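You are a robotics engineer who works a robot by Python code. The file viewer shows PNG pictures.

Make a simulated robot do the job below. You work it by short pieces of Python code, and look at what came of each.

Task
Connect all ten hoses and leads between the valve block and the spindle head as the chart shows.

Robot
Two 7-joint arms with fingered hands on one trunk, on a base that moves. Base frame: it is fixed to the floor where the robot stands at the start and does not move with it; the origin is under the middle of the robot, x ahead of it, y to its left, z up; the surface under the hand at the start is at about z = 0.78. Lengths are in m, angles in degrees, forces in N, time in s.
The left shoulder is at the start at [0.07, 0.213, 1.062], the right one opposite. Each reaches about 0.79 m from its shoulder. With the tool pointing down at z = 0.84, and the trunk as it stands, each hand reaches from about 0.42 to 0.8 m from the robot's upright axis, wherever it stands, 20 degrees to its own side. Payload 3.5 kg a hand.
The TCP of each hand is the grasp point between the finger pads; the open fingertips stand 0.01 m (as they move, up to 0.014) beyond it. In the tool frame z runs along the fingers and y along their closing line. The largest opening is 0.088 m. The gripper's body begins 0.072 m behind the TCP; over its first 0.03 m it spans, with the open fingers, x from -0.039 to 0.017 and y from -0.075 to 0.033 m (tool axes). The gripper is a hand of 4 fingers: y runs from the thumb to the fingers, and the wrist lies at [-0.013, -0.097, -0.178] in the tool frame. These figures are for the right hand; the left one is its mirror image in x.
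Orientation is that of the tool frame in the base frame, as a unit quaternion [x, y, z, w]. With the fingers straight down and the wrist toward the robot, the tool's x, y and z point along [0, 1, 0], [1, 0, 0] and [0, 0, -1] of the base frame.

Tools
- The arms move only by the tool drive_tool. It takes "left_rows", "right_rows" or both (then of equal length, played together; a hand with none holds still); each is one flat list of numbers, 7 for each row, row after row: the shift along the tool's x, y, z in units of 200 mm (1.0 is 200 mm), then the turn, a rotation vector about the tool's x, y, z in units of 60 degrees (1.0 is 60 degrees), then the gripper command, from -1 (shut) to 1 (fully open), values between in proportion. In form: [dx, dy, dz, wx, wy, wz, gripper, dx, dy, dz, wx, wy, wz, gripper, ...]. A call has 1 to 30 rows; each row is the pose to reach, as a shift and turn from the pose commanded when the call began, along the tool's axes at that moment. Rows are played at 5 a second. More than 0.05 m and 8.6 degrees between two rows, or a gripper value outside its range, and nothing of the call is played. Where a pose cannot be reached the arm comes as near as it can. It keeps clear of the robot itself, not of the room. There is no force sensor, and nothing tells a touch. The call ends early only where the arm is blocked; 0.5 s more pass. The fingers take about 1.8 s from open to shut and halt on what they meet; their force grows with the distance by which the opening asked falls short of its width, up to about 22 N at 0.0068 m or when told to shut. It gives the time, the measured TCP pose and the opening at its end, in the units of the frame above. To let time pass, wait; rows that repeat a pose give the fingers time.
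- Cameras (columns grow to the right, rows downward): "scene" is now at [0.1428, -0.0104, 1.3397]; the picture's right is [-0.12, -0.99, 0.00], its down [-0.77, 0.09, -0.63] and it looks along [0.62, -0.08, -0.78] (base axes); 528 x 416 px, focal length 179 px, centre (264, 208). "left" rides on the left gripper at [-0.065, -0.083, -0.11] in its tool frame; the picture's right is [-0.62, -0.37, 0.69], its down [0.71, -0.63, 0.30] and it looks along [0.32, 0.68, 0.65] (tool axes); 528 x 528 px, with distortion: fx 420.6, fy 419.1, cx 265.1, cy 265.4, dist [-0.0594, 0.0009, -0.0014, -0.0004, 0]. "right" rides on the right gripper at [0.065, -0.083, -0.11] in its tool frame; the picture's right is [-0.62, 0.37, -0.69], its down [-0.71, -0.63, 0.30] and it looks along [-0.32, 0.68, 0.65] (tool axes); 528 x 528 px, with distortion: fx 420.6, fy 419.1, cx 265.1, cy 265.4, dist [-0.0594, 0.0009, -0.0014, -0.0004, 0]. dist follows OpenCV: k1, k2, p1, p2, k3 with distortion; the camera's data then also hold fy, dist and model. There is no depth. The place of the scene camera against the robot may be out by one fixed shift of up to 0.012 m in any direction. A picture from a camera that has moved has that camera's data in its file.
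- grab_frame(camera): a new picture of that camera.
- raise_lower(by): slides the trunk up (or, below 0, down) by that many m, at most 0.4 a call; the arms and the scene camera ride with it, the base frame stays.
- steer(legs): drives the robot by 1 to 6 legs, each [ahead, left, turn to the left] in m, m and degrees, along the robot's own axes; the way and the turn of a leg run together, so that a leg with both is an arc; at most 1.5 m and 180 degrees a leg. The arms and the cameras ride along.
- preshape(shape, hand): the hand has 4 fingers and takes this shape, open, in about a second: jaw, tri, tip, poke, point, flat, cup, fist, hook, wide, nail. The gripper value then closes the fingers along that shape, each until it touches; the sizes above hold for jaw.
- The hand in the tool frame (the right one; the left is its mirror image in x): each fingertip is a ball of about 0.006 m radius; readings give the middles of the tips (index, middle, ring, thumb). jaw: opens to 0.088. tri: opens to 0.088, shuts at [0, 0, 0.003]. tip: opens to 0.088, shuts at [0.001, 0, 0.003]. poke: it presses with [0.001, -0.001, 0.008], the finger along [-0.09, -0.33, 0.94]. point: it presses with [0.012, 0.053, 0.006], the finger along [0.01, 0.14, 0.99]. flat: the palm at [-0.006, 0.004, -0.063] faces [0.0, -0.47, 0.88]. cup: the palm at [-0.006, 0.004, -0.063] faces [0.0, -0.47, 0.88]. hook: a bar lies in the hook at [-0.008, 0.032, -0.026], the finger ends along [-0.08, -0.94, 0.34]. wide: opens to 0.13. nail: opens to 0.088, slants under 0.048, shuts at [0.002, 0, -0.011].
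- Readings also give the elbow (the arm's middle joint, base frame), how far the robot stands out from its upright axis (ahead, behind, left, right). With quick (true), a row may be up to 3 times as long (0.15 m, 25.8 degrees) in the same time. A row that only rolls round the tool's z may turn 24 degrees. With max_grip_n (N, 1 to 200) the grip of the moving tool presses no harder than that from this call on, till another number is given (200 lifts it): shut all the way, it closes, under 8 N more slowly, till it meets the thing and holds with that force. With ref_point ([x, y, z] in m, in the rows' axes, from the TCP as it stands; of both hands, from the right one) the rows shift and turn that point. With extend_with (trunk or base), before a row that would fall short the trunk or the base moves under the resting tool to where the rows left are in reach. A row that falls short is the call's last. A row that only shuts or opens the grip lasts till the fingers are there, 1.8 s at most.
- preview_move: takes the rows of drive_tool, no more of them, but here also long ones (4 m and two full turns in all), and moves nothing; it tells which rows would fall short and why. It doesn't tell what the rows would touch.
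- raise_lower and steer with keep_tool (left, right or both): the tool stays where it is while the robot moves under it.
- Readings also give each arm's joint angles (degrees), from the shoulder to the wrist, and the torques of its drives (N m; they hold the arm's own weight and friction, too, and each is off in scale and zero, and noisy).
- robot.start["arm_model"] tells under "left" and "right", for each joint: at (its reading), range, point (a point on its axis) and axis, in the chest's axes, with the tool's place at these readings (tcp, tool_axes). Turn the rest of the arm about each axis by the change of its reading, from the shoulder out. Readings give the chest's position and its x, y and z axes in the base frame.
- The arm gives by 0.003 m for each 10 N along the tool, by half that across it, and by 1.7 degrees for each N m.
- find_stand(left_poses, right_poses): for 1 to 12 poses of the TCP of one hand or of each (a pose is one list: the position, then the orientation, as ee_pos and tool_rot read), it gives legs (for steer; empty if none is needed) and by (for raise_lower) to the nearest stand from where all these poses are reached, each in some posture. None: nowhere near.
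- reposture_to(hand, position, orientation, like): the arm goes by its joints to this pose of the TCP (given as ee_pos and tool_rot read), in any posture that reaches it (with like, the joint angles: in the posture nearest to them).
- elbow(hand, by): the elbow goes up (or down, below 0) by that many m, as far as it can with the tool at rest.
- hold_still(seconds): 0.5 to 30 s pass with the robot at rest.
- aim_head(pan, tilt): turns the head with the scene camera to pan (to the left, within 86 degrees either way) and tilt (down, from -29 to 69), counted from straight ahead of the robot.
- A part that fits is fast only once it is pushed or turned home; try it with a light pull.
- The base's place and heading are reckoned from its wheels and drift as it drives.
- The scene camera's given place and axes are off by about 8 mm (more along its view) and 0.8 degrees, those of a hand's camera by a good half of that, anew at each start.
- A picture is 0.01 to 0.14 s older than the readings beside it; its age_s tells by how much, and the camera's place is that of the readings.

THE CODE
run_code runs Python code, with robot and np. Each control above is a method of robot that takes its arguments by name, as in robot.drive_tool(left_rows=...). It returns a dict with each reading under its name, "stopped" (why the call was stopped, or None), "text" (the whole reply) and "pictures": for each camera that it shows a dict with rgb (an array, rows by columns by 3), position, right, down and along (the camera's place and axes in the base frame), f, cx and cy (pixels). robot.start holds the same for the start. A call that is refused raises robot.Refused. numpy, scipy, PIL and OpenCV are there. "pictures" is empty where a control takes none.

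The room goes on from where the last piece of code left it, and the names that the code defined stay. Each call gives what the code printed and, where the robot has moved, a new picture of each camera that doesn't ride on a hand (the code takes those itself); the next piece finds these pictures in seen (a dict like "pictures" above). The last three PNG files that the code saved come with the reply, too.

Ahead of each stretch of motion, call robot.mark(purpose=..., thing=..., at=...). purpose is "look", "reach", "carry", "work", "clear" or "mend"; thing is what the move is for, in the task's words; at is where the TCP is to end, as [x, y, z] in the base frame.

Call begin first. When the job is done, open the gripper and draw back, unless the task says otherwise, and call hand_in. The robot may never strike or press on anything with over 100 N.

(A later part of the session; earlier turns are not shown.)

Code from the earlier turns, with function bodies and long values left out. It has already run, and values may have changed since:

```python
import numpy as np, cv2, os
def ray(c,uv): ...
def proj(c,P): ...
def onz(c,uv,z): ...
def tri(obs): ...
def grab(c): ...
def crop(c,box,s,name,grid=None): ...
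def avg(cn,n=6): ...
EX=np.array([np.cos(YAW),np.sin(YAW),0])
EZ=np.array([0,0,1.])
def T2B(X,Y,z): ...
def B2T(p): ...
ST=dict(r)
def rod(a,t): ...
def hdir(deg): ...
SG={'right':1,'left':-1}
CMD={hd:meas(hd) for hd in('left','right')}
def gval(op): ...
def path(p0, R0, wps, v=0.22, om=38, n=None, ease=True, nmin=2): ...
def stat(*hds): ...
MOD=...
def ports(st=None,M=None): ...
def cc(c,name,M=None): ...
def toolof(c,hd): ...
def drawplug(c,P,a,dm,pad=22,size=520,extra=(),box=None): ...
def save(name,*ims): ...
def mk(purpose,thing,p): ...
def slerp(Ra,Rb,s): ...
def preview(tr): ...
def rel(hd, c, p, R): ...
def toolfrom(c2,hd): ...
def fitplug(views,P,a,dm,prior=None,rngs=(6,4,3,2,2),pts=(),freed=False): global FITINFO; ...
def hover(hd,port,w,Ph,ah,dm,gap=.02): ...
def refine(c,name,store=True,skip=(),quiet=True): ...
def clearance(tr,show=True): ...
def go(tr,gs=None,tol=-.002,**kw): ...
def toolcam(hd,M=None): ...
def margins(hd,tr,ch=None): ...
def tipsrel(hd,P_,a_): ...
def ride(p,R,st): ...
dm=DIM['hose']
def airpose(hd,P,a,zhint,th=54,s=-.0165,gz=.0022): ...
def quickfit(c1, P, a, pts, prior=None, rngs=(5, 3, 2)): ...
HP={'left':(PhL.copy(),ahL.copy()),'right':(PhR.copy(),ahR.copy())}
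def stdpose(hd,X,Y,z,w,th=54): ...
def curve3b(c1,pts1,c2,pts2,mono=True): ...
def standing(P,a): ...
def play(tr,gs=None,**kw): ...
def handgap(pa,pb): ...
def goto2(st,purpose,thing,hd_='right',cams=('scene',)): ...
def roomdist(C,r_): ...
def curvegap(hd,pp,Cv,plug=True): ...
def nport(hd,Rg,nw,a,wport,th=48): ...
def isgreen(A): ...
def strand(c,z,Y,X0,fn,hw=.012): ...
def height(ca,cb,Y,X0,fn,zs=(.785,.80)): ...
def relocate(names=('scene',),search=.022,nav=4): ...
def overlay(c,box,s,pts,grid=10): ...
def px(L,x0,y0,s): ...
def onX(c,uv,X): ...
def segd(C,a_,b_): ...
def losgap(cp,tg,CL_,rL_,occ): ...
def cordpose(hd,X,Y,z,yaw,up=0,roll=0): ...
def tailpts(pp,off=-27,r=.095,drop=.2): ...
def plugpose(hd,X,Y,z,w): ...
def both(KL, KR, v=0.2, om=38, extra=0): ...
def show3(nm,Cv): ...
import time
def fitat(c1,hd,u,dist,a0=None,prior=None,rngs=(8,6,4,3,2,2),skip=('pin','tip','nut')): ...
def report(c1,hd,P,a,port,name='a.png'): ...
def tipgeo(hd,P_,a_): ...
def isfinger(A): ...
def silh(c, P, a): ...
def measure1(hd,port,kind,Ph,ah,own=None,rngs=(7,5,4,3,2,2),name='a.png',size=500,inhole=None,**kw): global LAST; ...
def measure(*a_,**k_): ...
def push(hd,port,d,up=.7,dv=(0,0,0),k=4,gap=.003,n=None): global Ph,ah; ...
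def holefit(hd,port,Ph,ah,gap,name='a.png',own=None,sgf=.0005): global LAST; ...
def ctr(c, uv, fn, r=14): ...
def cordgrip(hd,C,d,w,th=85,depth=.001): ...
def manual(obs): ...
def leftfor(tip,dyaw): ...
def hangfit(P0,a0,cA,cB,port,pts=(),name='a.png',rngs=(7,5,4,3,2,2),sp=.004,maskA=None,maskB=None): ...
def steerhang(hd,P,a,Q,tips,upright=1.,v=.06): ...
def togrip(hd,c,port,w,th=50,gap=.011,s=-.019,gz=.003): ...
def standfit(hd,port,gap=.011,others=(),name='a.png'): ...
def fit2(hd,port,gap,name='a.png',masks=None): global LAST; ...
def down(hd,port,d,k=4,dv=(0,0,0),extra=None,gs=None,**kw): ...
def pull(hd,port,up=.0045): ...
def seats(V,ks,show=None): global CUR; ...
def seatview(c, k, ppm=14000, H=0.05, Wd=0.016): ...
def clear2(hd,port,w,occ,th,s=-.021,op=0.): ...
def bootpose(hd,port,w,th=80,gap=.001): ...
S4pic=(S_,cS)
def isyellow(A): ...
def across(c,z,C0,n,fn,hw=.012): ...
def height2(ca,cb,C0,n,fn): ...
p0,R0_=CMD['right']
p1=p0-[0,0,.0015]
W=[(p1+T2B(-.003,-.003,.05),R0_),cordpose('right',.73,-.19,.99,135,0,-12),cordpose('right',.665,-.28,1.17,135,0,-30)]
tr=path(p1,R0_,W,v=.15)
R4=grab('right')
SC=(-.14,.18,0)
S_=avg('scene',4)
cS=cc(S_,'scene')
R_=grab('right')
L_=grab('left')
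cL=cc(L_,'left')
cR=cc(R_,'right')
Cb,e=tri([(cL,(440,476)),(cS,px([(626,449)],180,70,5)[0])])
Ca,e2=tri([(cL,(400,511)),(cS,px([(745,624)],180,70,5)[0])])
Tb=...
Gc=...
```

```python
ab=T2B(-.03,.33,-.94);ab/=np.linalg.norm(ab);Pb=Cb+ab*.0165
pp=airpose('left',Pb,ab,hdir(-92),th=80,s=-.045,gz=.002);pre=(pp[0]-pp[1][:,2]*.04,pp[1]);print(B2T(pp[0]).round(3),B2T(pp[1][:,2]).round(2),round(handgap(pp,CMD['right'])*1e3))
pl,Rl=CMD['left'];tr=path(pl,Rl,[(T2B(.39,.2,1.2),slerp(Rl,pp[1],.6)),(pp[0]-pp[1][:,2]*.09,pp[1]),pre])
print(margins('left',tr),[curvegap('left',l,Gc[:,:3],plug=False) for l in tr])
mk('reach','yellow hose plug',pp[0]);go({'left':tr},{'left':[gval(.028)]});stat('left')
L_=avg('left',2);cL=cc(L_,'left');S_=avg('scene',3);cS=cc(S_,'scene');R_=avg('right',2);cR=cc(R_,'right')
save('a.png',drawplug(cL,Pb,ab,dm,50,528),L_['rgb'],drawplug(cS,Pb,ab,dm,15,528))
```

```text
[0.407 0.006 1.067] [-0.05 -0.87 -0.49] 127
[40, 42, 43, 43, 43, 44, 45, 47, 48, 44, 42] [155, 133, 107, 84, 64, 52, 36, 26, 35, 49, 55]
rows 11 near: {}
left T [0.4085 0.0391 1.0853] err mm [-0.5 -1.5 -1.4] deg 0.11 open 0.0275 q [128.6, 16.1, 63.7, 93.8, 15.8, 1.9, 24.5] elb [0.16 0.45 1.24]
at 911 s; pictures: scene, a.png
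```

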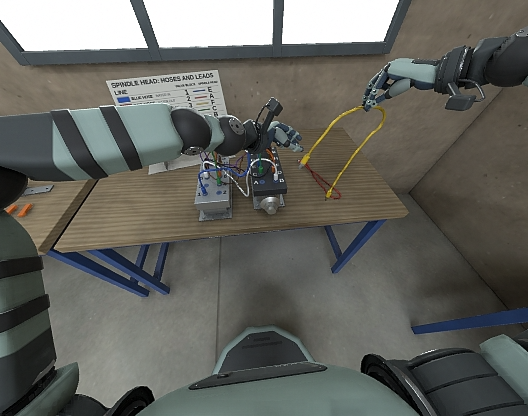

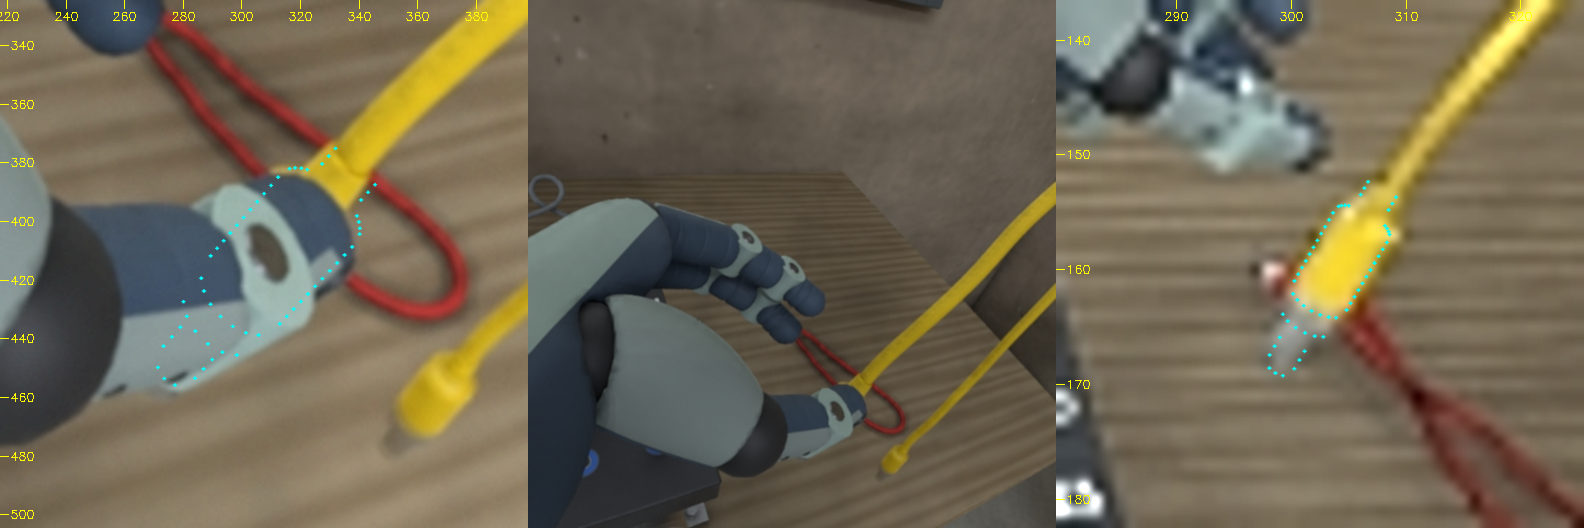

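```python
L0=L_;cL0=cL
tr=path(*CMD['left'],[pp],v=.07);go({'left':tr},{'left':[gval(.028)]*(len(tr)-1)+[gval(.022)]});time.sleep(.4)
L_=avg('left',2);cL=cc(L_,'left');pt,Rt=toolof(L_,'left')
save('a.png',drawplug(cL,Pb,ab,dm,50,700),crop(L0,(300,350,380,420),10,None,grid=10))
save('b.png',crop(L_,(240,300,330,390),9,None,grid=10))
```

```text
rows 5 near: {}
at 913 s; pictures: scene, a.png, b.png
```

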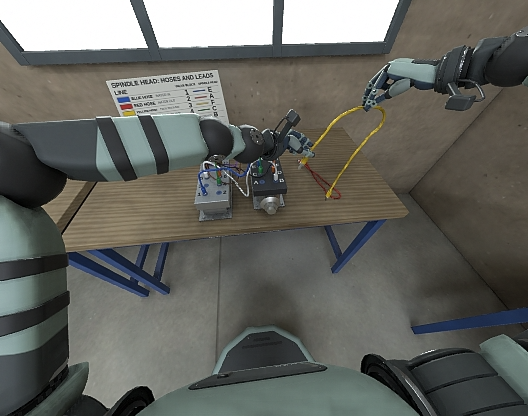

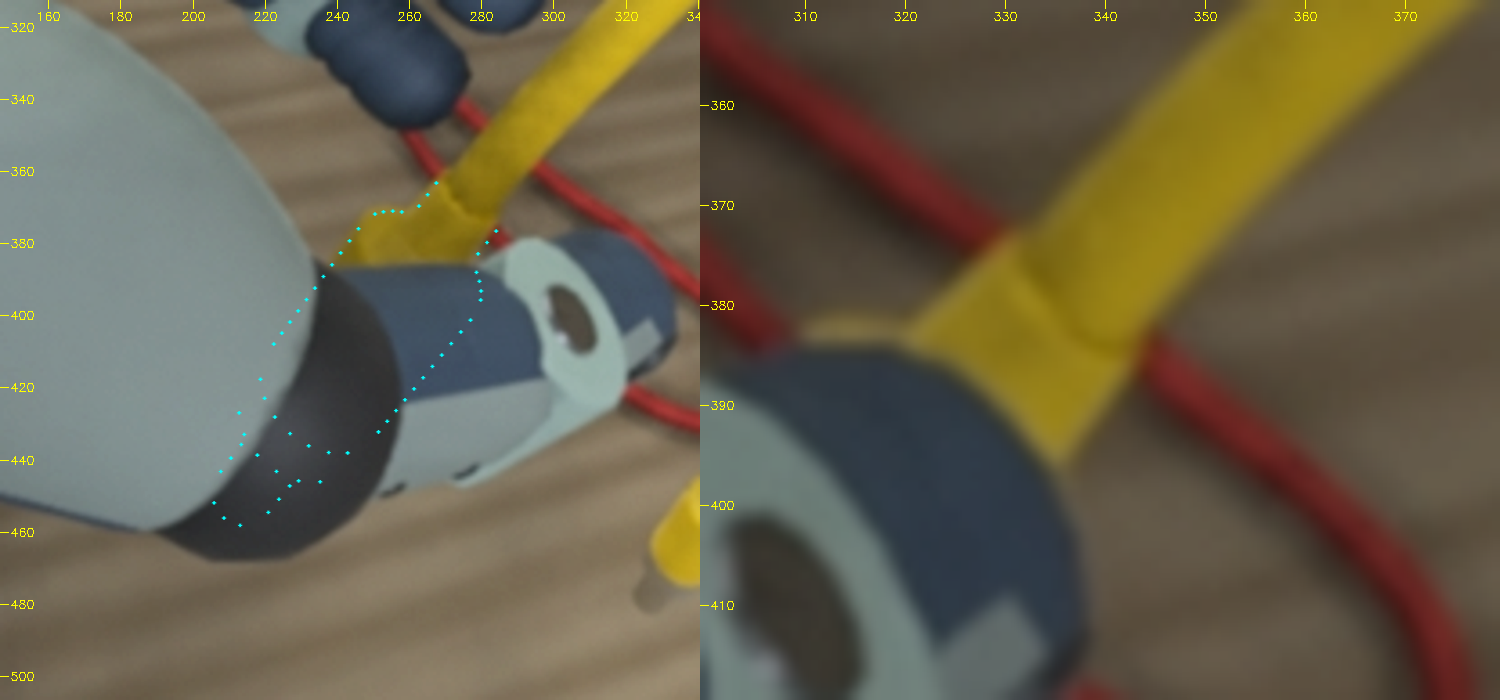

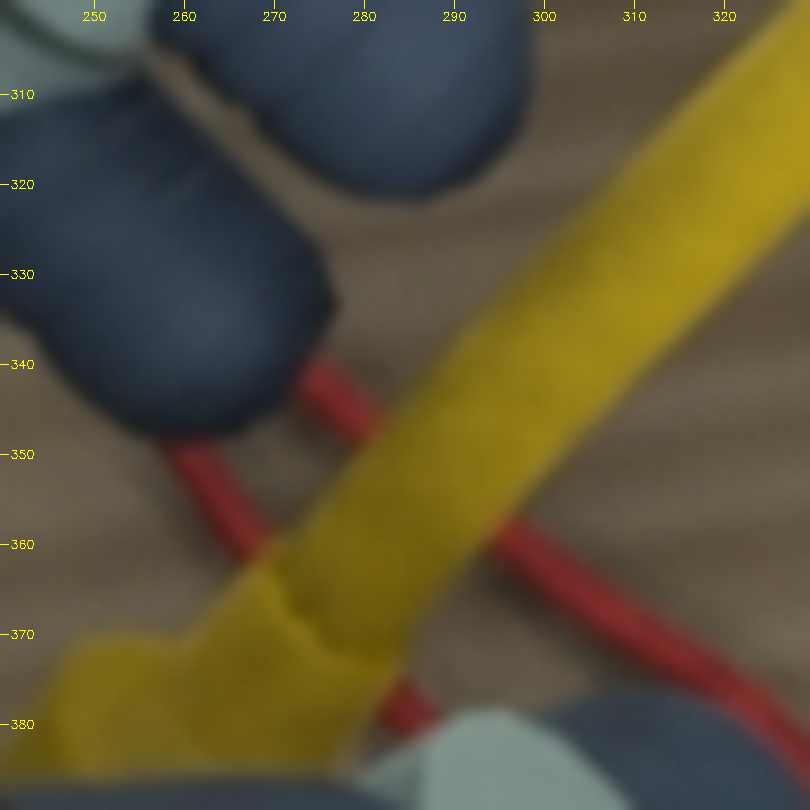

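```python
Be,e=tri([(cL0,(337.5,378.5)),(cL,(277,366))]);print(B2T(Be).round(4),e,B2T(Pb-ab*.0375).round(4),'tool',(Rt.T@(Be-pt)*1e3).round(1))
for c_,w_ in ((cL0,17.0),(cL,20.0)):print(w_/420*np.linalg.norm(Be-c_['position'])*1e3)
Cc,e=tri([(cL0,(358.5,360.5)),(cL,(304,336))]);print('cord',(Rt.T@(Cc-pt)*1e3).round(1),e)
o,v=ray(cL,(291.5,350));print('ray',(Rt.T@v).round(2),[(Rt.T@(o+v*d-pt)*1e3).round(1) for d in (.15,.155)]);print(ST['left_fingertips'])
```

```text
[0.4095 0.0036 1.055 ] [np.float64(0.0002239026364809867), np.float64(0.00022390263648099936)] [0.4062 0.0065 1.0591] tool [9.3 2.5 7.2]
7.6640099167136535
7.485130440192552
cord [-5.1  2.4  6.8] [np.float64(0.001825803364913889), np.float64(0.0018258033649138285)]
ray [0.42 0.52 0.74] [array([-0.9,  1.1,  4.5]), array([1.2, 3.8, 8.2])]
[[-0.0076, 0.017, 0.0032], [0.0074, 0.0173, 0.0044], [0.021, -0.0055, -0.0464], [-0.0003, -0.0165, 0.0028]]
at 913 s; pictures: none, as the robot has not moved
```

```python
p0,R0_=CMD['left'];p1=p0+R0_@np.array([.0015,.0025,.0042])
play({'left':[((p0+p1)/2,R0_),(p1,R0_),(p1,R0_),(p1,R0_)]},{'left':[gval(.021),gval(.019),gval(.012),-1]},max_grip_n=12);print(ST['left_opening'],ST['left_fingertips'])
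L_=avg('left',2);cL=cc(L_,'left');S_=avg('scene',3);cS=cc(S_,'scene')
save('a.png',crop(L_,(170,290,370,490),3.5,None,grid=20),crop(S_,(275,125,335,185),11.6,None,grid=10))
```

```text
0.0 [[-0.0091, 0.005, 0.0045], [0.0075, 0.0044, 0.0032], [0.0207, -0.0063, -0.0469], [-0.0005, -0.0101, 0.0051]]
at 918 s; pictures: scene, a.png
```

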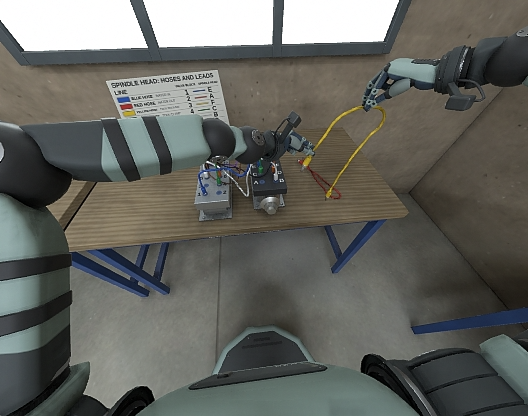

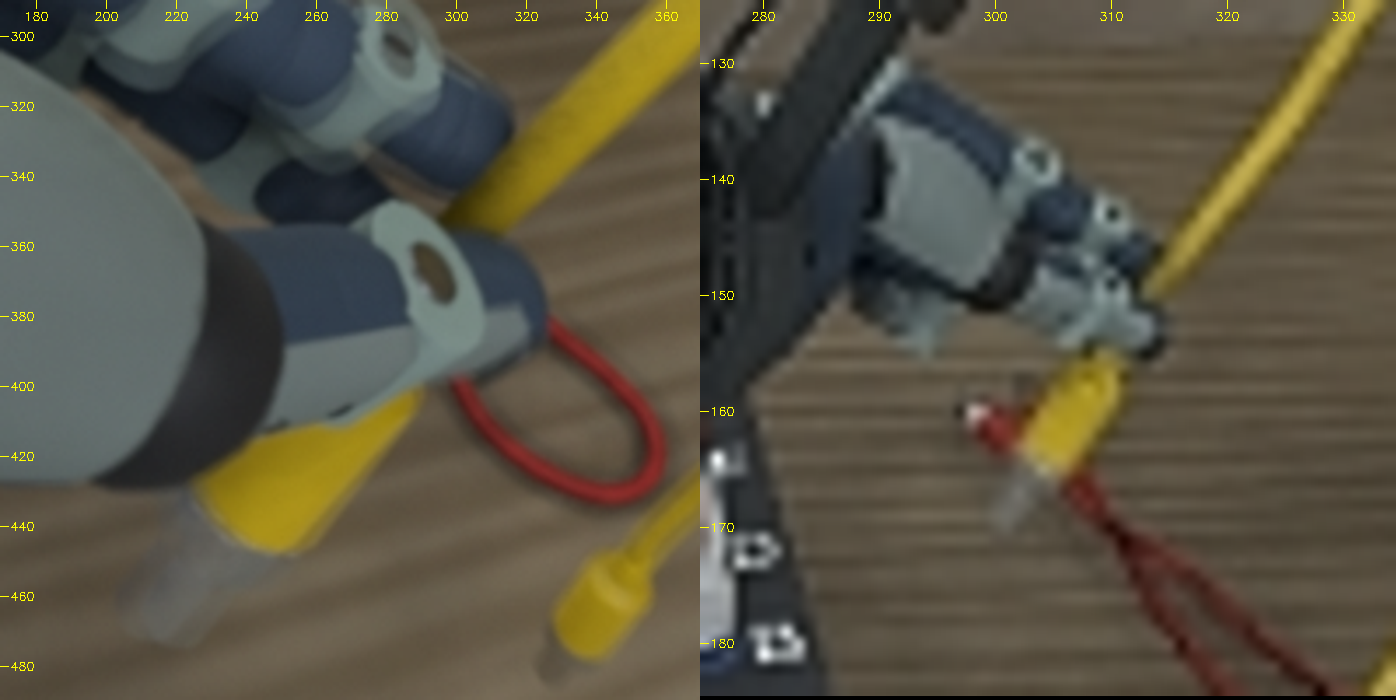

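```python
pl,Rl=CMD['left'];pr,Rr=CMD['right']
Rl2=rod(EX,np.radians(14))@Rl;print(B2T(-Rl[:,0]).round(2),B2T(-Rl2[:,0]).round(2))
pL2=(T2B(.41,.01,1.18),Rl2);pR2=stdpose('right',.405,-.19,.93,82,80)
KL=[(pl,Rl),(pl+[0,0,.03],slerp(Rl,Rl2,.3)),(T2B(.41,.008,1.15),slerp(Rl,Rl2,.8)),pL2]
KR=[(pr,Rr),(pr-Rr[:,2]*.04+T2B(0,-.02,0),Rr),(T2B(.385,-.235,1.1),slerp(Rr,pR2[1],.5)),pR2]
trL,trR=both(KL,KR,v=[.1,.12,.2,.2]);clearance({'left':trL,'right':trR});print(margins('left',trL),margins('right',trR),preview({'left':trL,'right':trR}))
```

```text
[ 0.02 -0.49  0.87] [ 0.02 -0.69  0.73]
rows 16 near: {}
[35, 35, 34, 33, 32, 31, 30, 29, 28, 28, 27, 26, 26, 25, 25, 24] [32, 30, 26, 25, 25, 26, 27, 29, 33, 40, 50, 60, 63, 63, 63, 64] True
at 918 s; pictures: scene
```

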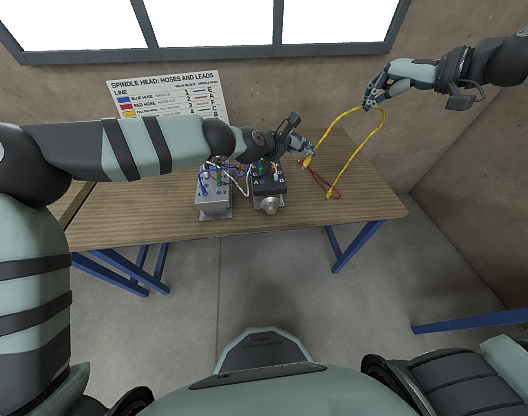

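```python
Rl2=rod(EX,np.radians(8))@Rl;pL2=(T2B(.41,.01,1.18),Rl2)
KL=[(pl,Rl),(pl+[0,0,.03],slerp(Rl,Rl2,.3)),(T2B(.41,.008,1.15),slerp(Rl,Rl2,.8)),pL2]
KR[1]=(pr-Rr[:,2]*.05+T2B(-.005,-.015,-.01),Rr)
trL,trR=both(KL,KR,v=[.1,.12,.2,.2])
mk('reach','yellow hose plug',pR2[0]);go({'left':trL[:1]*2+trL,'right':trR[:1]*2+trR},{'right':[gval(.03)]});stat()
time.sleep(2.5)
R_=grab('right');L_=grab('left');S_=grab('scene');save('a.png',L_['rgb'],R_['rgb'],crop(S_,(250,60,420,240),2.9,None,grid=20))
```

```text
rows 18 near: {}
left T [0.4107 0.0102 1.1799] err mm [ 0.7  0.2 -0.1] deg 0.31 open 0.0 q [138.9, 4.5, 66.0, 73.6, 26.3, -18.7, 27.2] elb [0.13 0.38 1.28]
right T [ 0.4053 -0.1897  0.9307] err mm [0.3 0.3 0.7] deg 0.1 open 0.0291 q [98.8, 79.0, 52.9, 80.5, -22.6, -42.2, -5.1] elb [ 0.01 -0.32  1.06]
at 925 s; pictures: scene, a.png
```

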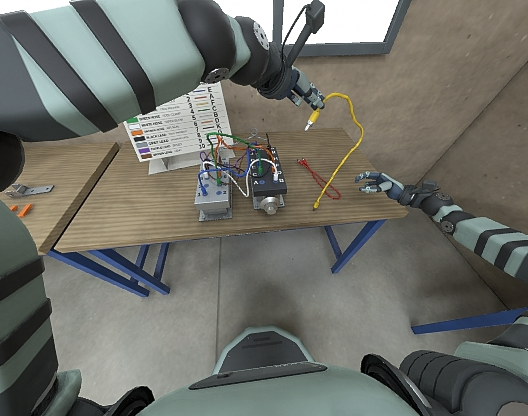

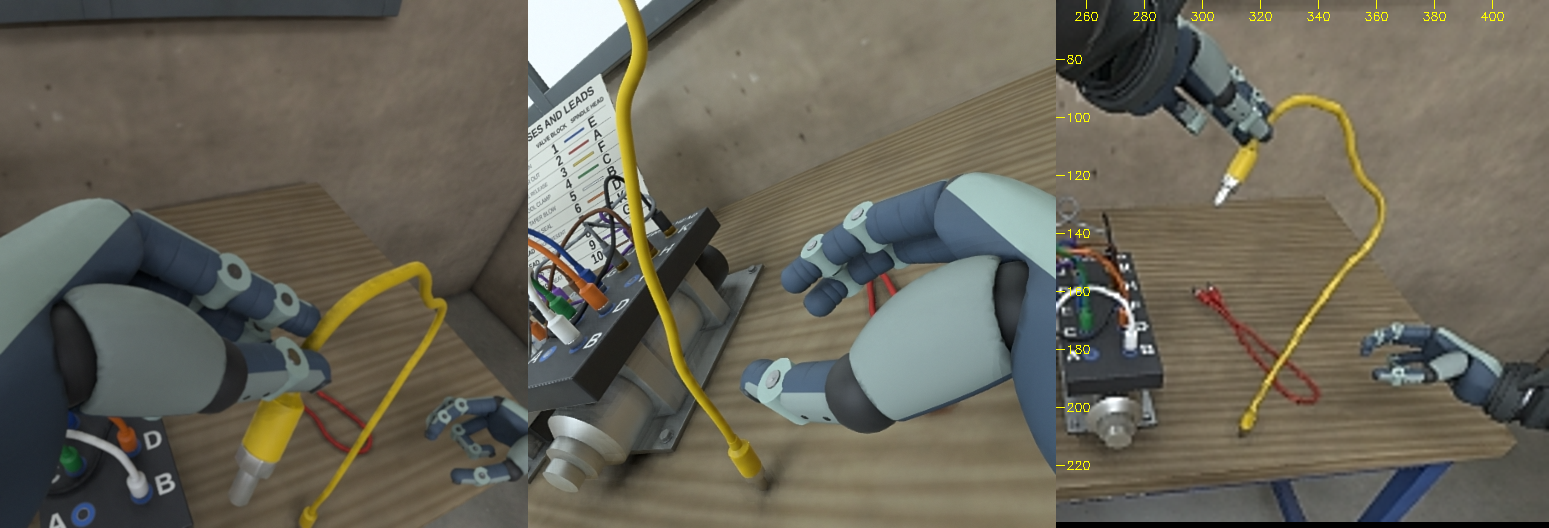

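```python
print(ST['left_fingertips'],ST['left_opening'])
L_=avg('left',3);R_=avg('right',3);S_=avg('scene',4);cL=cc(L_,'left');cR=cc(R_,'right');cS=cc(S_,'scene');pt,Rt=toolof(L_,'left')
def ownfit(c,hd,pts,P0=None,a0=None,others=(),mask=None,sig=.01,rngs=(6,4,3,2,2)):
    pt,Rt=toolfrom(c,hd)
    if P0 is None:
        t=np.radians(78);a0=np.array([-np.sin(t)*SG[hd],-.1,np.cos(t)]);a0/=np.linalg.norm(a0);P0=np.array([0,-.002,.003])+.045*a0
    P_,a_=pt+Rt@P0,Rt@a0
    if pts:P_,a_=quickfit(c,P_,a_,pts)
    def pr(P,a):
        g=Rt.T@(P-a*((P-pt)@a)-pt);return np.r_[(g[1]+.002)/.0015,(g[2]-.004)/.004,(P-P_)/sig,(a-a_)/.2]
    tc=toolcam(hd);tt=proj(tc,np.array(ST[hd+'_fingertips'][3]));m_=mask or (lambda uv:uv[:,1]<tt[1]+36+np.maximum(0,(tt[0]-25-uv[:,0])*-SG[hd])*.35)
    P,a=fitplug([(c,m_,[])]+list(others),P_,a_,dm,pr,rngs=rngs);Ph_,ah_=Rt.T@(P-pt),Rt.T@a
    print('in hand',(Ph_*1e3).round(1),'theta',round(np.degrees(np.arctan2(-ah_[0]*SG[hd],ah_[2])),1),'ay',ah_[1].round(3),FITINFO);tipsrel(hd,Ph_,ah_);return P,a,Ph_,ah_
P,a,PhL,ahL=ownfit(cL,'left',[(.0125,(241,494)),(-.006,(260,450)),(-.025,(280,405))],others=[(cS,None,['pin','tip','nut'])])
Ca,e=tri([(cR,(216,460)),(cL,(307,519)),(cS,(315.7,203.5))]);print(B2T(Ca).round(4),e)
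save('a.png',drawplug(cL,P,a,dm,60,600),drawplug(cS,P,a,dm,15,600))
```

```text
[[-0.0099, 0.0047, 0.004], [0.0057, 0.0026, 0.004], [0.0208, -0.0023, -0.0549], [-0.0026, -0.0085, 0.0046]] 0.0
in hand [ 37.5 -19.3   8.9] theta 90.2 ay -0.404 [37, 41]
index s -53.1 e -5.1 y 2.7 r 5.7
middle s -37.9 e -5.0 y 7.1 r 8.7
thumb s -41.0 e -4.4 y -6.4 r 7.8
[ 0.4257 -0.0771  0.8135] [np.float64(0.001603175166506559), np.float64(0.002531483061657489), np.float64(0.00290519699834526)]
at 925 s; pictures: a.png
```

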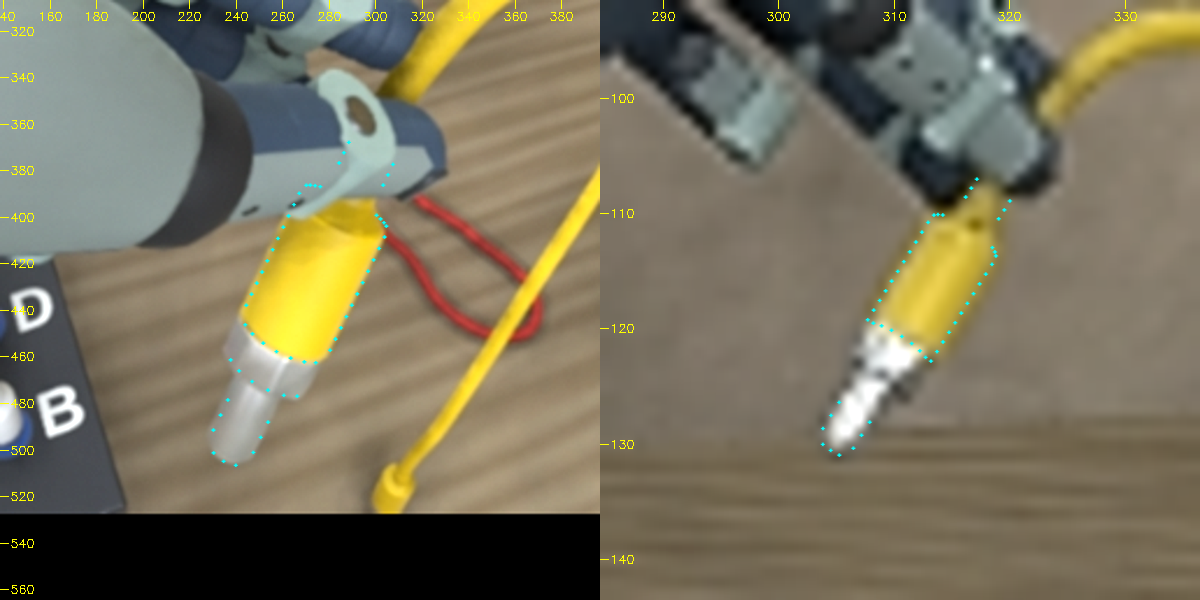

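```python
Pa,aa=fitplug([(cR,None,['pin','tip','nut']),(cL,None,['pin','tip','nut','ring'])],Ca-[0,0,.0165],-EZ,dm,lambda P_,a_:np.r_[standing(P_,a_)/2,(a_+EZ)/.2],rngs=(6,4,3,2,2))
print(B2T(Pa).round(4),B2T(aa).round(3),B2T(Pa+aa*dm[0]).round(4),FITINFO)
pp=rel('right',R_,*airpose('right',Pa,aa,hdir(82),th=77,s=-.0455,gz=-.0003))
tr=path(*CMD['right'],[(pp[0]-pp[1][:,2]*.04,pp[1]),pp],v=.12);print(margins('right',tr))
ims=[drawplug(cR,Pa,aa,dm,20,400),drawplug(cL,Pa,aa,dm,20,400)];save('b.png',*ims)
```

```text
[ 0.4255 -0.0761  0.7967] [-0.06   0.159 -0.985] [ 0.4245 -0.0736  0.7815] [43, 36]
[59, 53, 49, 46, 45, 45, 46, 47, 47]
at 925 s; pictures: b.png
```

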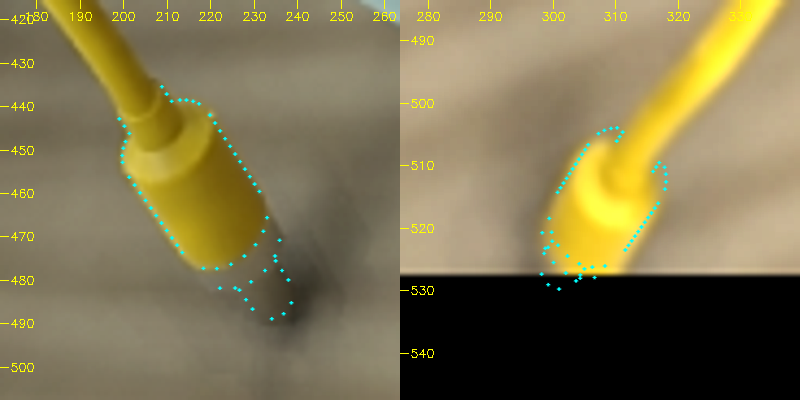

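```python
mk('reach','yellow hose plug',pp[0]);cR0=cR;R0=R_
go({'right':tr},{'right':[gval(.03)]*(len(tr)-2)+[gval(.026),gval(.022)]});stat('right')
R_=avg('right',2);cR=cc(R_,'right');L_=grab('left');cL=cc(L_,'left');pt,Rt=toolof(R_,'right')
save('a.png',drawplug(cR,Pa,aa,dm,50,600),crop(R_,(210,310,300,400),6.6,None,grid=10),crop(L_,(200,300,380,528),2.6,None,grid=20))
```

```text
rows 9 near: {'r-table': (24, 8)}
right T [ 0.428  -0.0808  0.8425] err mm [ 0.2 -0.  -0.2] deg 0.14 open 0.0228 q [79.1, 63.3, 54.9, 80.9, -39.0, -25.1, -0.4] elb [ 0.08 -0.29  1.02]
at 927 s; pictures: scene, a.png
```

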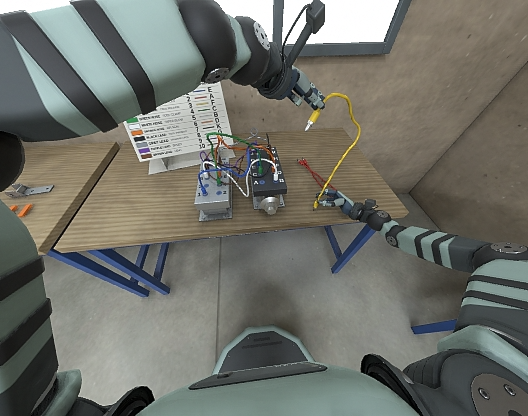

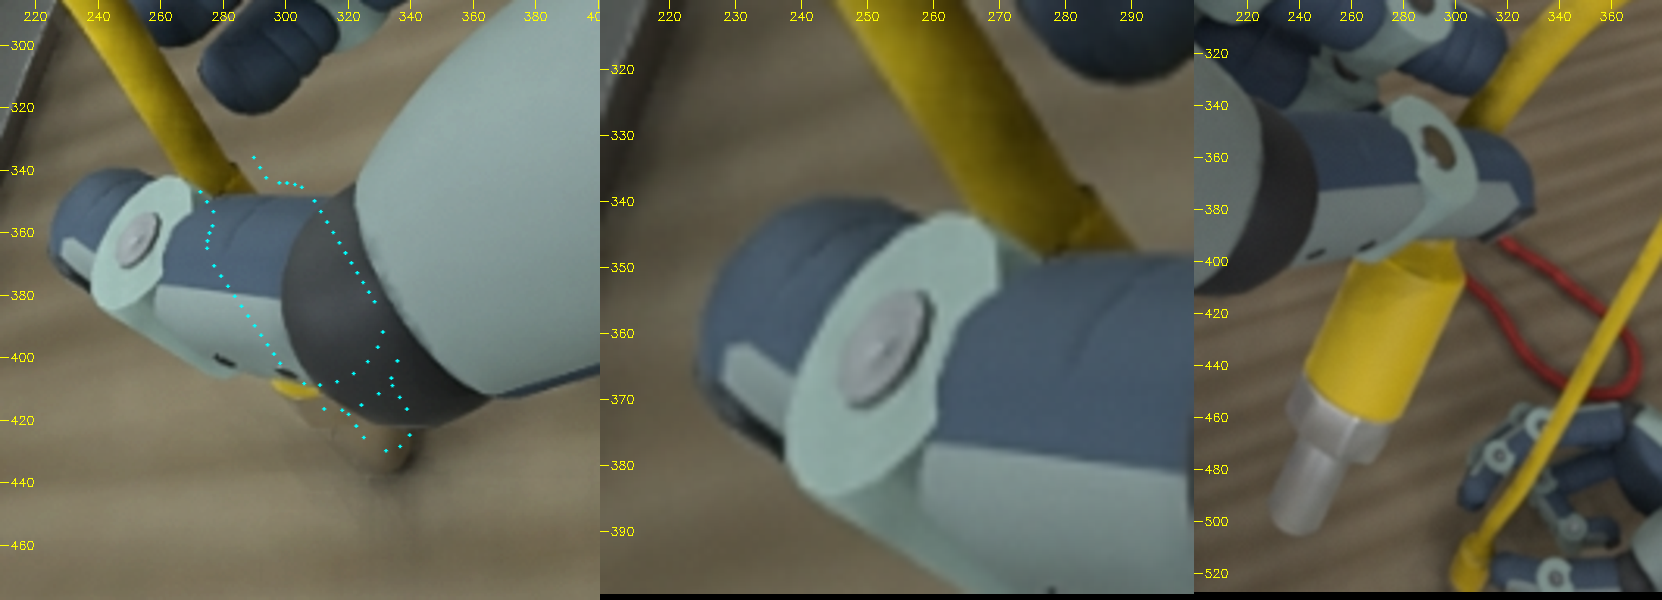

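```python
save('a.png',crop(R0,(185,420,245,500),9,None,grid=10))
Be,e=tri([(cR0,(204,438)),(cR,(276.3,342.3))]);print(e,'tool',(Rt.T@(Be-pt)*1e3).round(1),'model',(Rt.T@(Pa-aa*.0375-pt)*1e3).round(1))
Tp=onz(cR,(331,428),MOD['zt']+.0035);print('ball',B2T(Tp).round(4),B2T(Pa+aa*.0125).round(4),(Rt.T@(Tp-pt)*1e3).round(1))
o,v=ray(cR,(276.3,342.3));print('ray',(Rt.T@v).round(2),[(np.round(np.linalg.norm(o+v*d-Tp)*1e3,1),(Rt.T@(o+v*d-pt)*1e3).round(1)) for d in (.150,.153,.156,.159)]);print(ST['right_fingertips'])
```

```text
[np.float64(0.0006544735306580504), np.float64(0.0006544735306580323)] tool [-11.2   4.7   6.4] model [-7.6  1.4  0.4]
ball [ 0.4207 -0.0748  0.7847] [ 0.4247 -0.0741  0.7844] [-56.4  -2.7  10.6]
ray [-0.47  0.56  0.68] [(np.float64(53.1), array([-4.7, -2.5, -1.9])), (np.float64(51.4), array([-6.1, -0.9,  0.2])), (np.float64(49.7), array([-7.5,  0.8,  2.2])), (np.float64(48.2), array([-8.9,  2.5,  4.3]))]
[[0.007, 0.0166, 0.0031], [-0.0068, 0.0179, 0.0025], [-0.0208, -0.0055, -0.0473], [-0.0005, -0.0149, 0.0021]]
at 927 s; pictures: a.png
```

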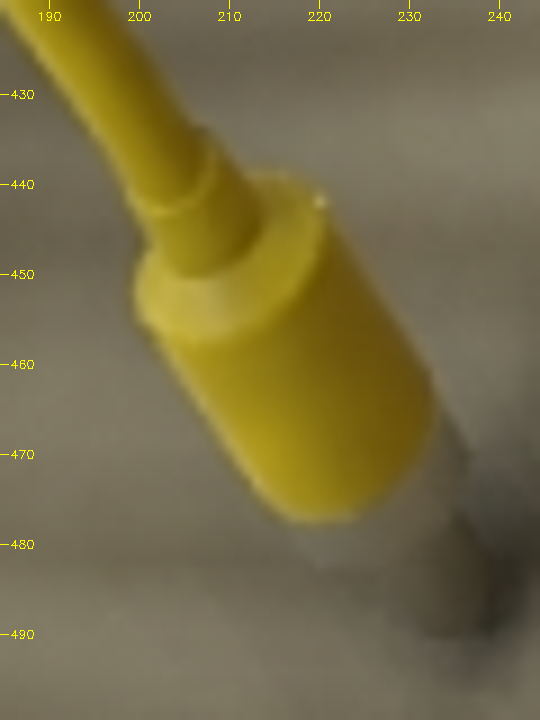

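```python
p0,R0_=CMD['right'];p1=p0+R0_@np.array([-.0005,0,.002])
play({'right':[(p1,R0_)]*3},{'right':[gval(.018),gval(.012),-1]},max_grip_n=14);print(ST['right_opening'],ST['right_fingertips'])
R_=avg('right',2);cR=cc(R_,'right');L_=grab('left');cL=cc(L_,'left')
save('a.png',crop(R_,(200,280,400,480),3.5,None,grid=20),crop(L_,(200,300,380,528),3,None,grid=20))
```

```text
0.0001 [[0.0092, 0.0037, 0.0047], [-0.006, 0.0043, 0.0053], [-0.0209, -0.0068, -0.0458], [0.0017, -0.0111, 0.0037]]
at 931 s; pictures: scene, a.png
```

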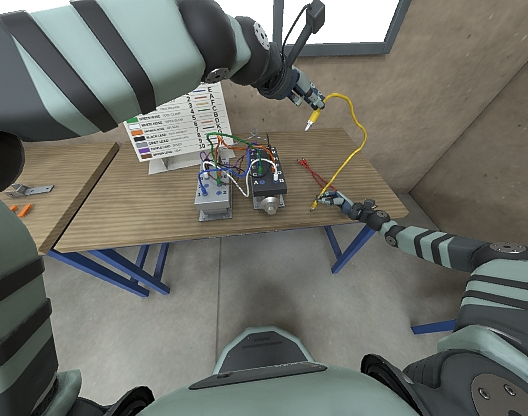

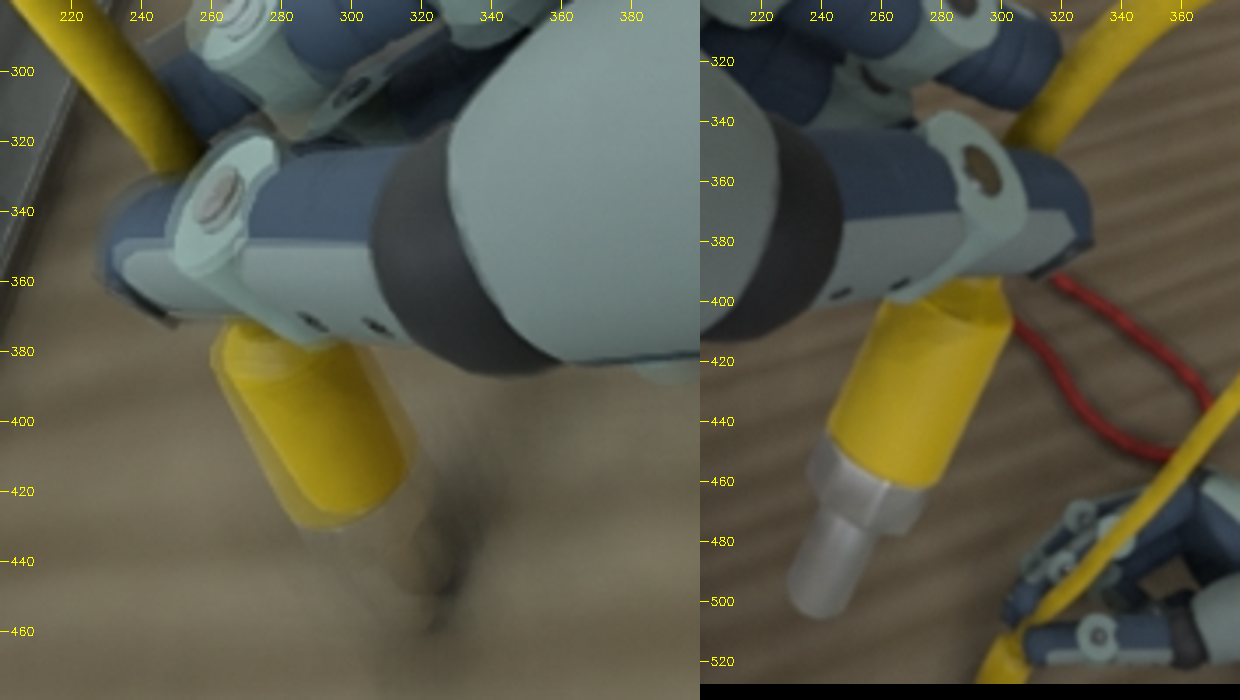

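```python
time.sleep(1)
R_=avg('right',3);cR=cc(R_,'right');L_=avg('left',2);cL=cc(L_,'left');S_=avg('scene',4);cS=cc(S_,'scene')
save('a.png',crop(R_,(200,280,400,500),3.5,None,grid=20),crop(S_,(295,180,345,225),15,None,grid=10))
```

```text
at 931 s; pictures: a.png
```

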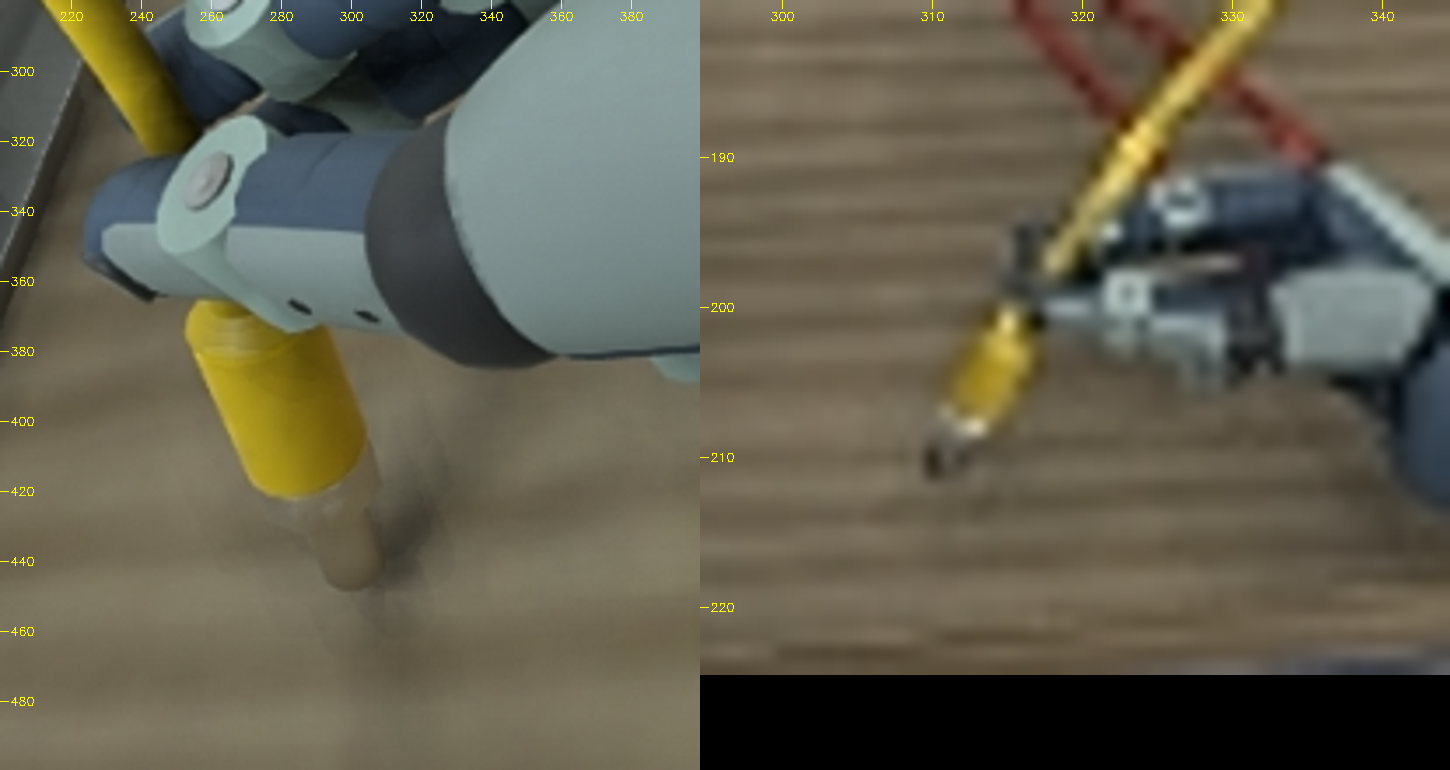

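```python
def ownfit(c,hd,pts,P0=None,a0=None,others=(),ytop=None,sig=.01,rngs=(6,4,3,2,2),prior=None,skip=()):
    pt,Rt=toolfrom(c,hd)
    if P0 is None:
        t=np.radians(78);a0=np.array([-np.sin(t)*SG[hd],-.25,np.cos(t)]);a0/=np.linalg.norm(a0);P0=np.array([0,-.002,.003])+.043*a0
    P_,a_=pt+Rt@P0,Rt@a0
    if pts:P_,a_=quickfit(c,P_,a_,pts)
    def pr(P,a):
        g=Rt.T@(P-a*.0375-pt);return np.r_[(g[1]+.003)/.002,(g[2]-.005)/.004,(P-P_)/sig,(a-a_)/.2,prior(P,a) if prior else []]
    yt=ytop or {'left':405,'right':378}[hd]
    P,a=fitplug([(c,lambda uv:uv[:,1]<yt,list(skip))]+list(others),P_,a_,dm,pr,rngs=rngs);Ph_,ah_=Rt.T@(P-pt),Rt.T@a
    print('in hand',(Ph_*1e3).round(1),'theta',round(np.degrees(np.arctan2(-ah_[0]*SG[hd],ah_[2])),1),'ay',ah_[1].round(3),'neck',((Ph_-ah_*.0375)*1e3).round(1),FITINFO);return P,a,Ph_,ah_
P,a,PhR,ahR=ownfit(cR,'right',[(.0125,(299,440)),(-.006,(287,408)),(-.027,(272,372))],others=[(cS,None,['pin','tip','nut']),(cL,None,['pin','tip','nut','ring'])])
print(B2T(P+a*dm[0]).round(4),B2T(a).round(2))
P2,a2,_,_=ownfit(cR,'right',None,PhR,ahR)
save('a.png',drawplug(cR,P,a,dm,50,500),drawplug(cS,P,a,dm,10,500),drawplug(cL,P,a,dm,20,500))
```

```text
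in hand [-40.4  -7.9  17.9] theta 72.3 ay -0.16 neck [-5.1 -1.9  6.6] [34, 43, 25]
[ 0.4157 -0.059   0.7865] [-0.2   0.26 -0.95]
in hand [-39.7  -8.4  17.1] theta 71.9 ay -0.158 neck [-4.5 -2.5  5.6] [33]
at 931 s; pictures: a.png
```

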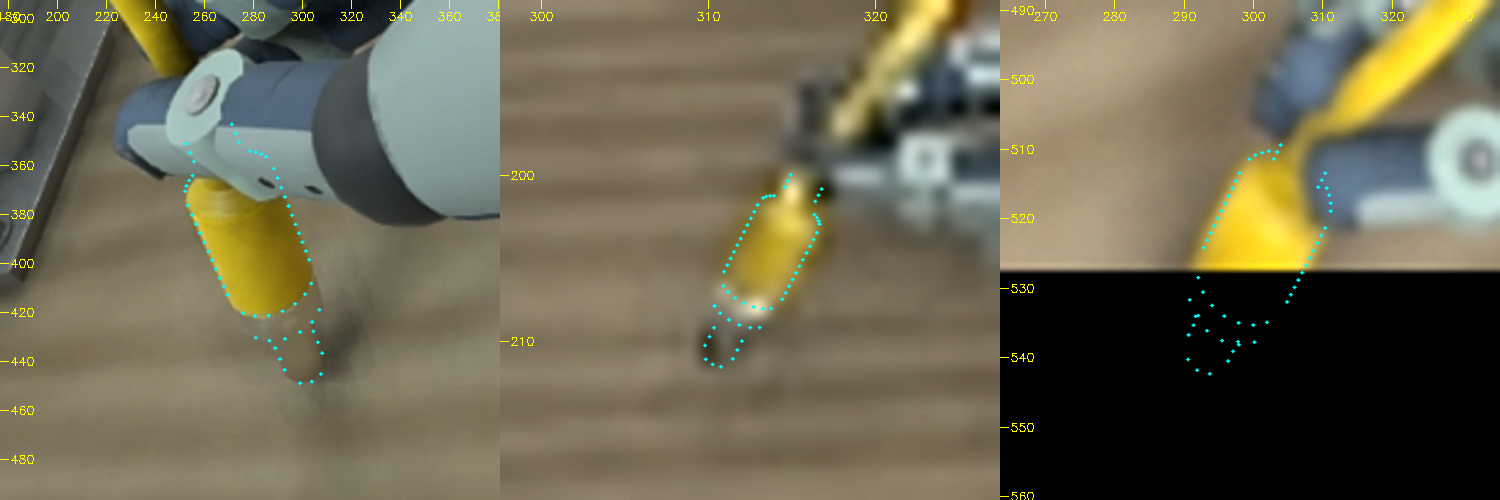

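```python
WF=84;Q=ports()['F'];HP['right']=(PhR.copy(),ahR.copy());HP['left']=(PhL.copy(),ahL.copy())
pRh=hover('right','F',WF,PhR,ahR,dm,gap=.014);pr,Rr=CMD['right'];pl,Rl=CMD['left']
KR=[(pr+[0,0,.05],slerp(Rr,pRh[1],.3)),(T2B(.51,-.05,.965),pRh[1]),(pRh[0]+T2B(-.003,-.05,.012),pRh[1]),pRh]
KL=[(pl+T2B(.005,.02,.04),Rl),(T2B(.46,.12,1.27),Rl),(T2B(.49,.20,1.28),Rl),(T2B(.50,.25,1.275),Rl)]
trL,trR=both(KL,KR,v=[.15,.2,.18,.1]);print(margins('left',trL),margins('right',trR),[round(np.linalg.norm(l[0]-r_[0]),2) for l,r_ in zip(trL,trR)])
mk('carry','yellow hose to port F',pRh[0]);go({'left':trL,'right':trR});stat()
R_=avg('right',2);L_=grab('left');S_=grab('scene');cR=refine(R_,'right',False)
P,a,PhR,ahR=ownfit(cR,'right',None,PhR,ahR,rngs=(9,6,4,3,2,2));print('tip-Q',(B2T(P+a*dm[0]-Q)*1e3).round(1),'tilt',np.degrees(B2T(a)[:2]).round(1))
save('a.png',drawplug(cR,P,a,dm,45,528,extra=[Q]),R_['rgb'],L_['rgb'])
```

```text
[28, 29, 29, 30, 30, 30, 31, 32, 33, 32, 32, 33] [47, 51, 55, 58, 62, 62, 61, 56, 55, 55, 56, 55] [np.float64(0.35), np.float64(0.35), np.float64(0.35), np.float64(0.34), np.float64(0.35), np.float64(0.36), np.float64(0.36), np.float64(0.36), np.float64(0.36), np.float64(0.36), np.float64(0.36), np.float64(0.36)]
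rows 12 near: {}
left T [0.4998 0.2503 1.2754] err mm [-0.2  0.3  0.4] deg 0.33 open 0.0 q [136.9, 13.4, 49.3, 35.9, 19.1, -61.3, 10.2] elb [0.14 0.44 1.26]
right T [0.5717 0.0727 0.9684] err mm [-0.5  0.2 -1.3] deg 0.29 open 0.0001 q [95.1, 34.6, 60.7, 61.0, -18.6, -20.1, -3.8] elb [ 0.19 -0.18  1.07]
r:F 1.2mm/0.0px in hand [-37.4 -10.   10.6] theta 77.8 ay -0.16 neck [-1.2 -4.   2.8] [34]
tip-Q [-3.6 -8.1 16.1] tilt [-0.6 -5.4]
at 935 s; pictures: scene, a.png
```

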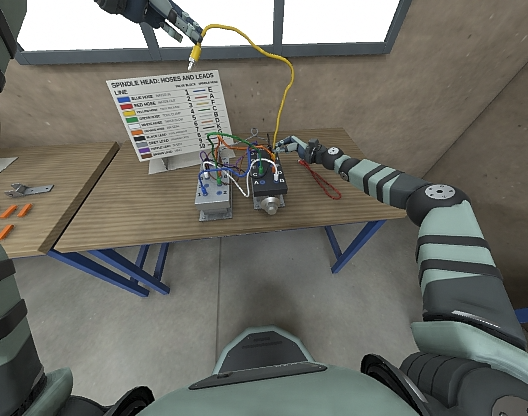

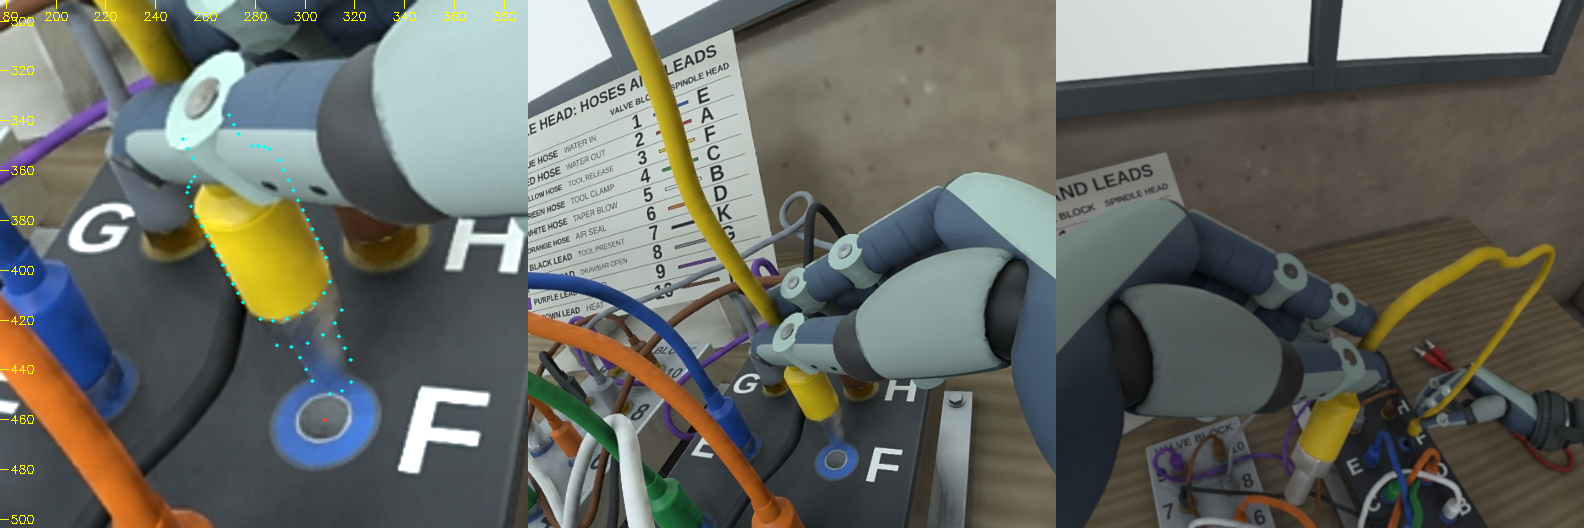

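```python
R_=avg('right',3);L_=avg('left',5);cR=refine(R_,'right',False);cL=cc(L_,'left');NECK={'right':np.array([-.005,-.002,.0063])}
def neckprior(c,hd,sg=.001):
    pt,Rt=toolfrom(c,hd);return lambda P,a:(Rt.T@(P-a*.0375-pt)-NECK[hd])/sg
P,a,PhR,ahR=ownfit(cR,'right',None,*HP['right'],rngs=(9,6,4,3,2,2),prior=neckprior(cR,'right',.0006));print('tip-Q',(B2T(P+a*dm[0]-Q)*1e3).round(1),'tilt',np.degrees(B2T(a)[:2]).round(1))
save('a.png',drawplug(cR,P,a,dm,45,600,extra=[Q]),drawplug(cL,P,a,dm,25,600,extra=list(ports().values())))
```

```text
r:F 1.2mm/0.0px in hand [-40.6  -7.8  14.2] theta 78.0 ay -0.162 neck [-4.4 -1.8  6.5] [34]
tip-Q [-0.8 -5.8 12.4] tilt [-0.7 -5.6]
at 935 s; pictures: a.png
```

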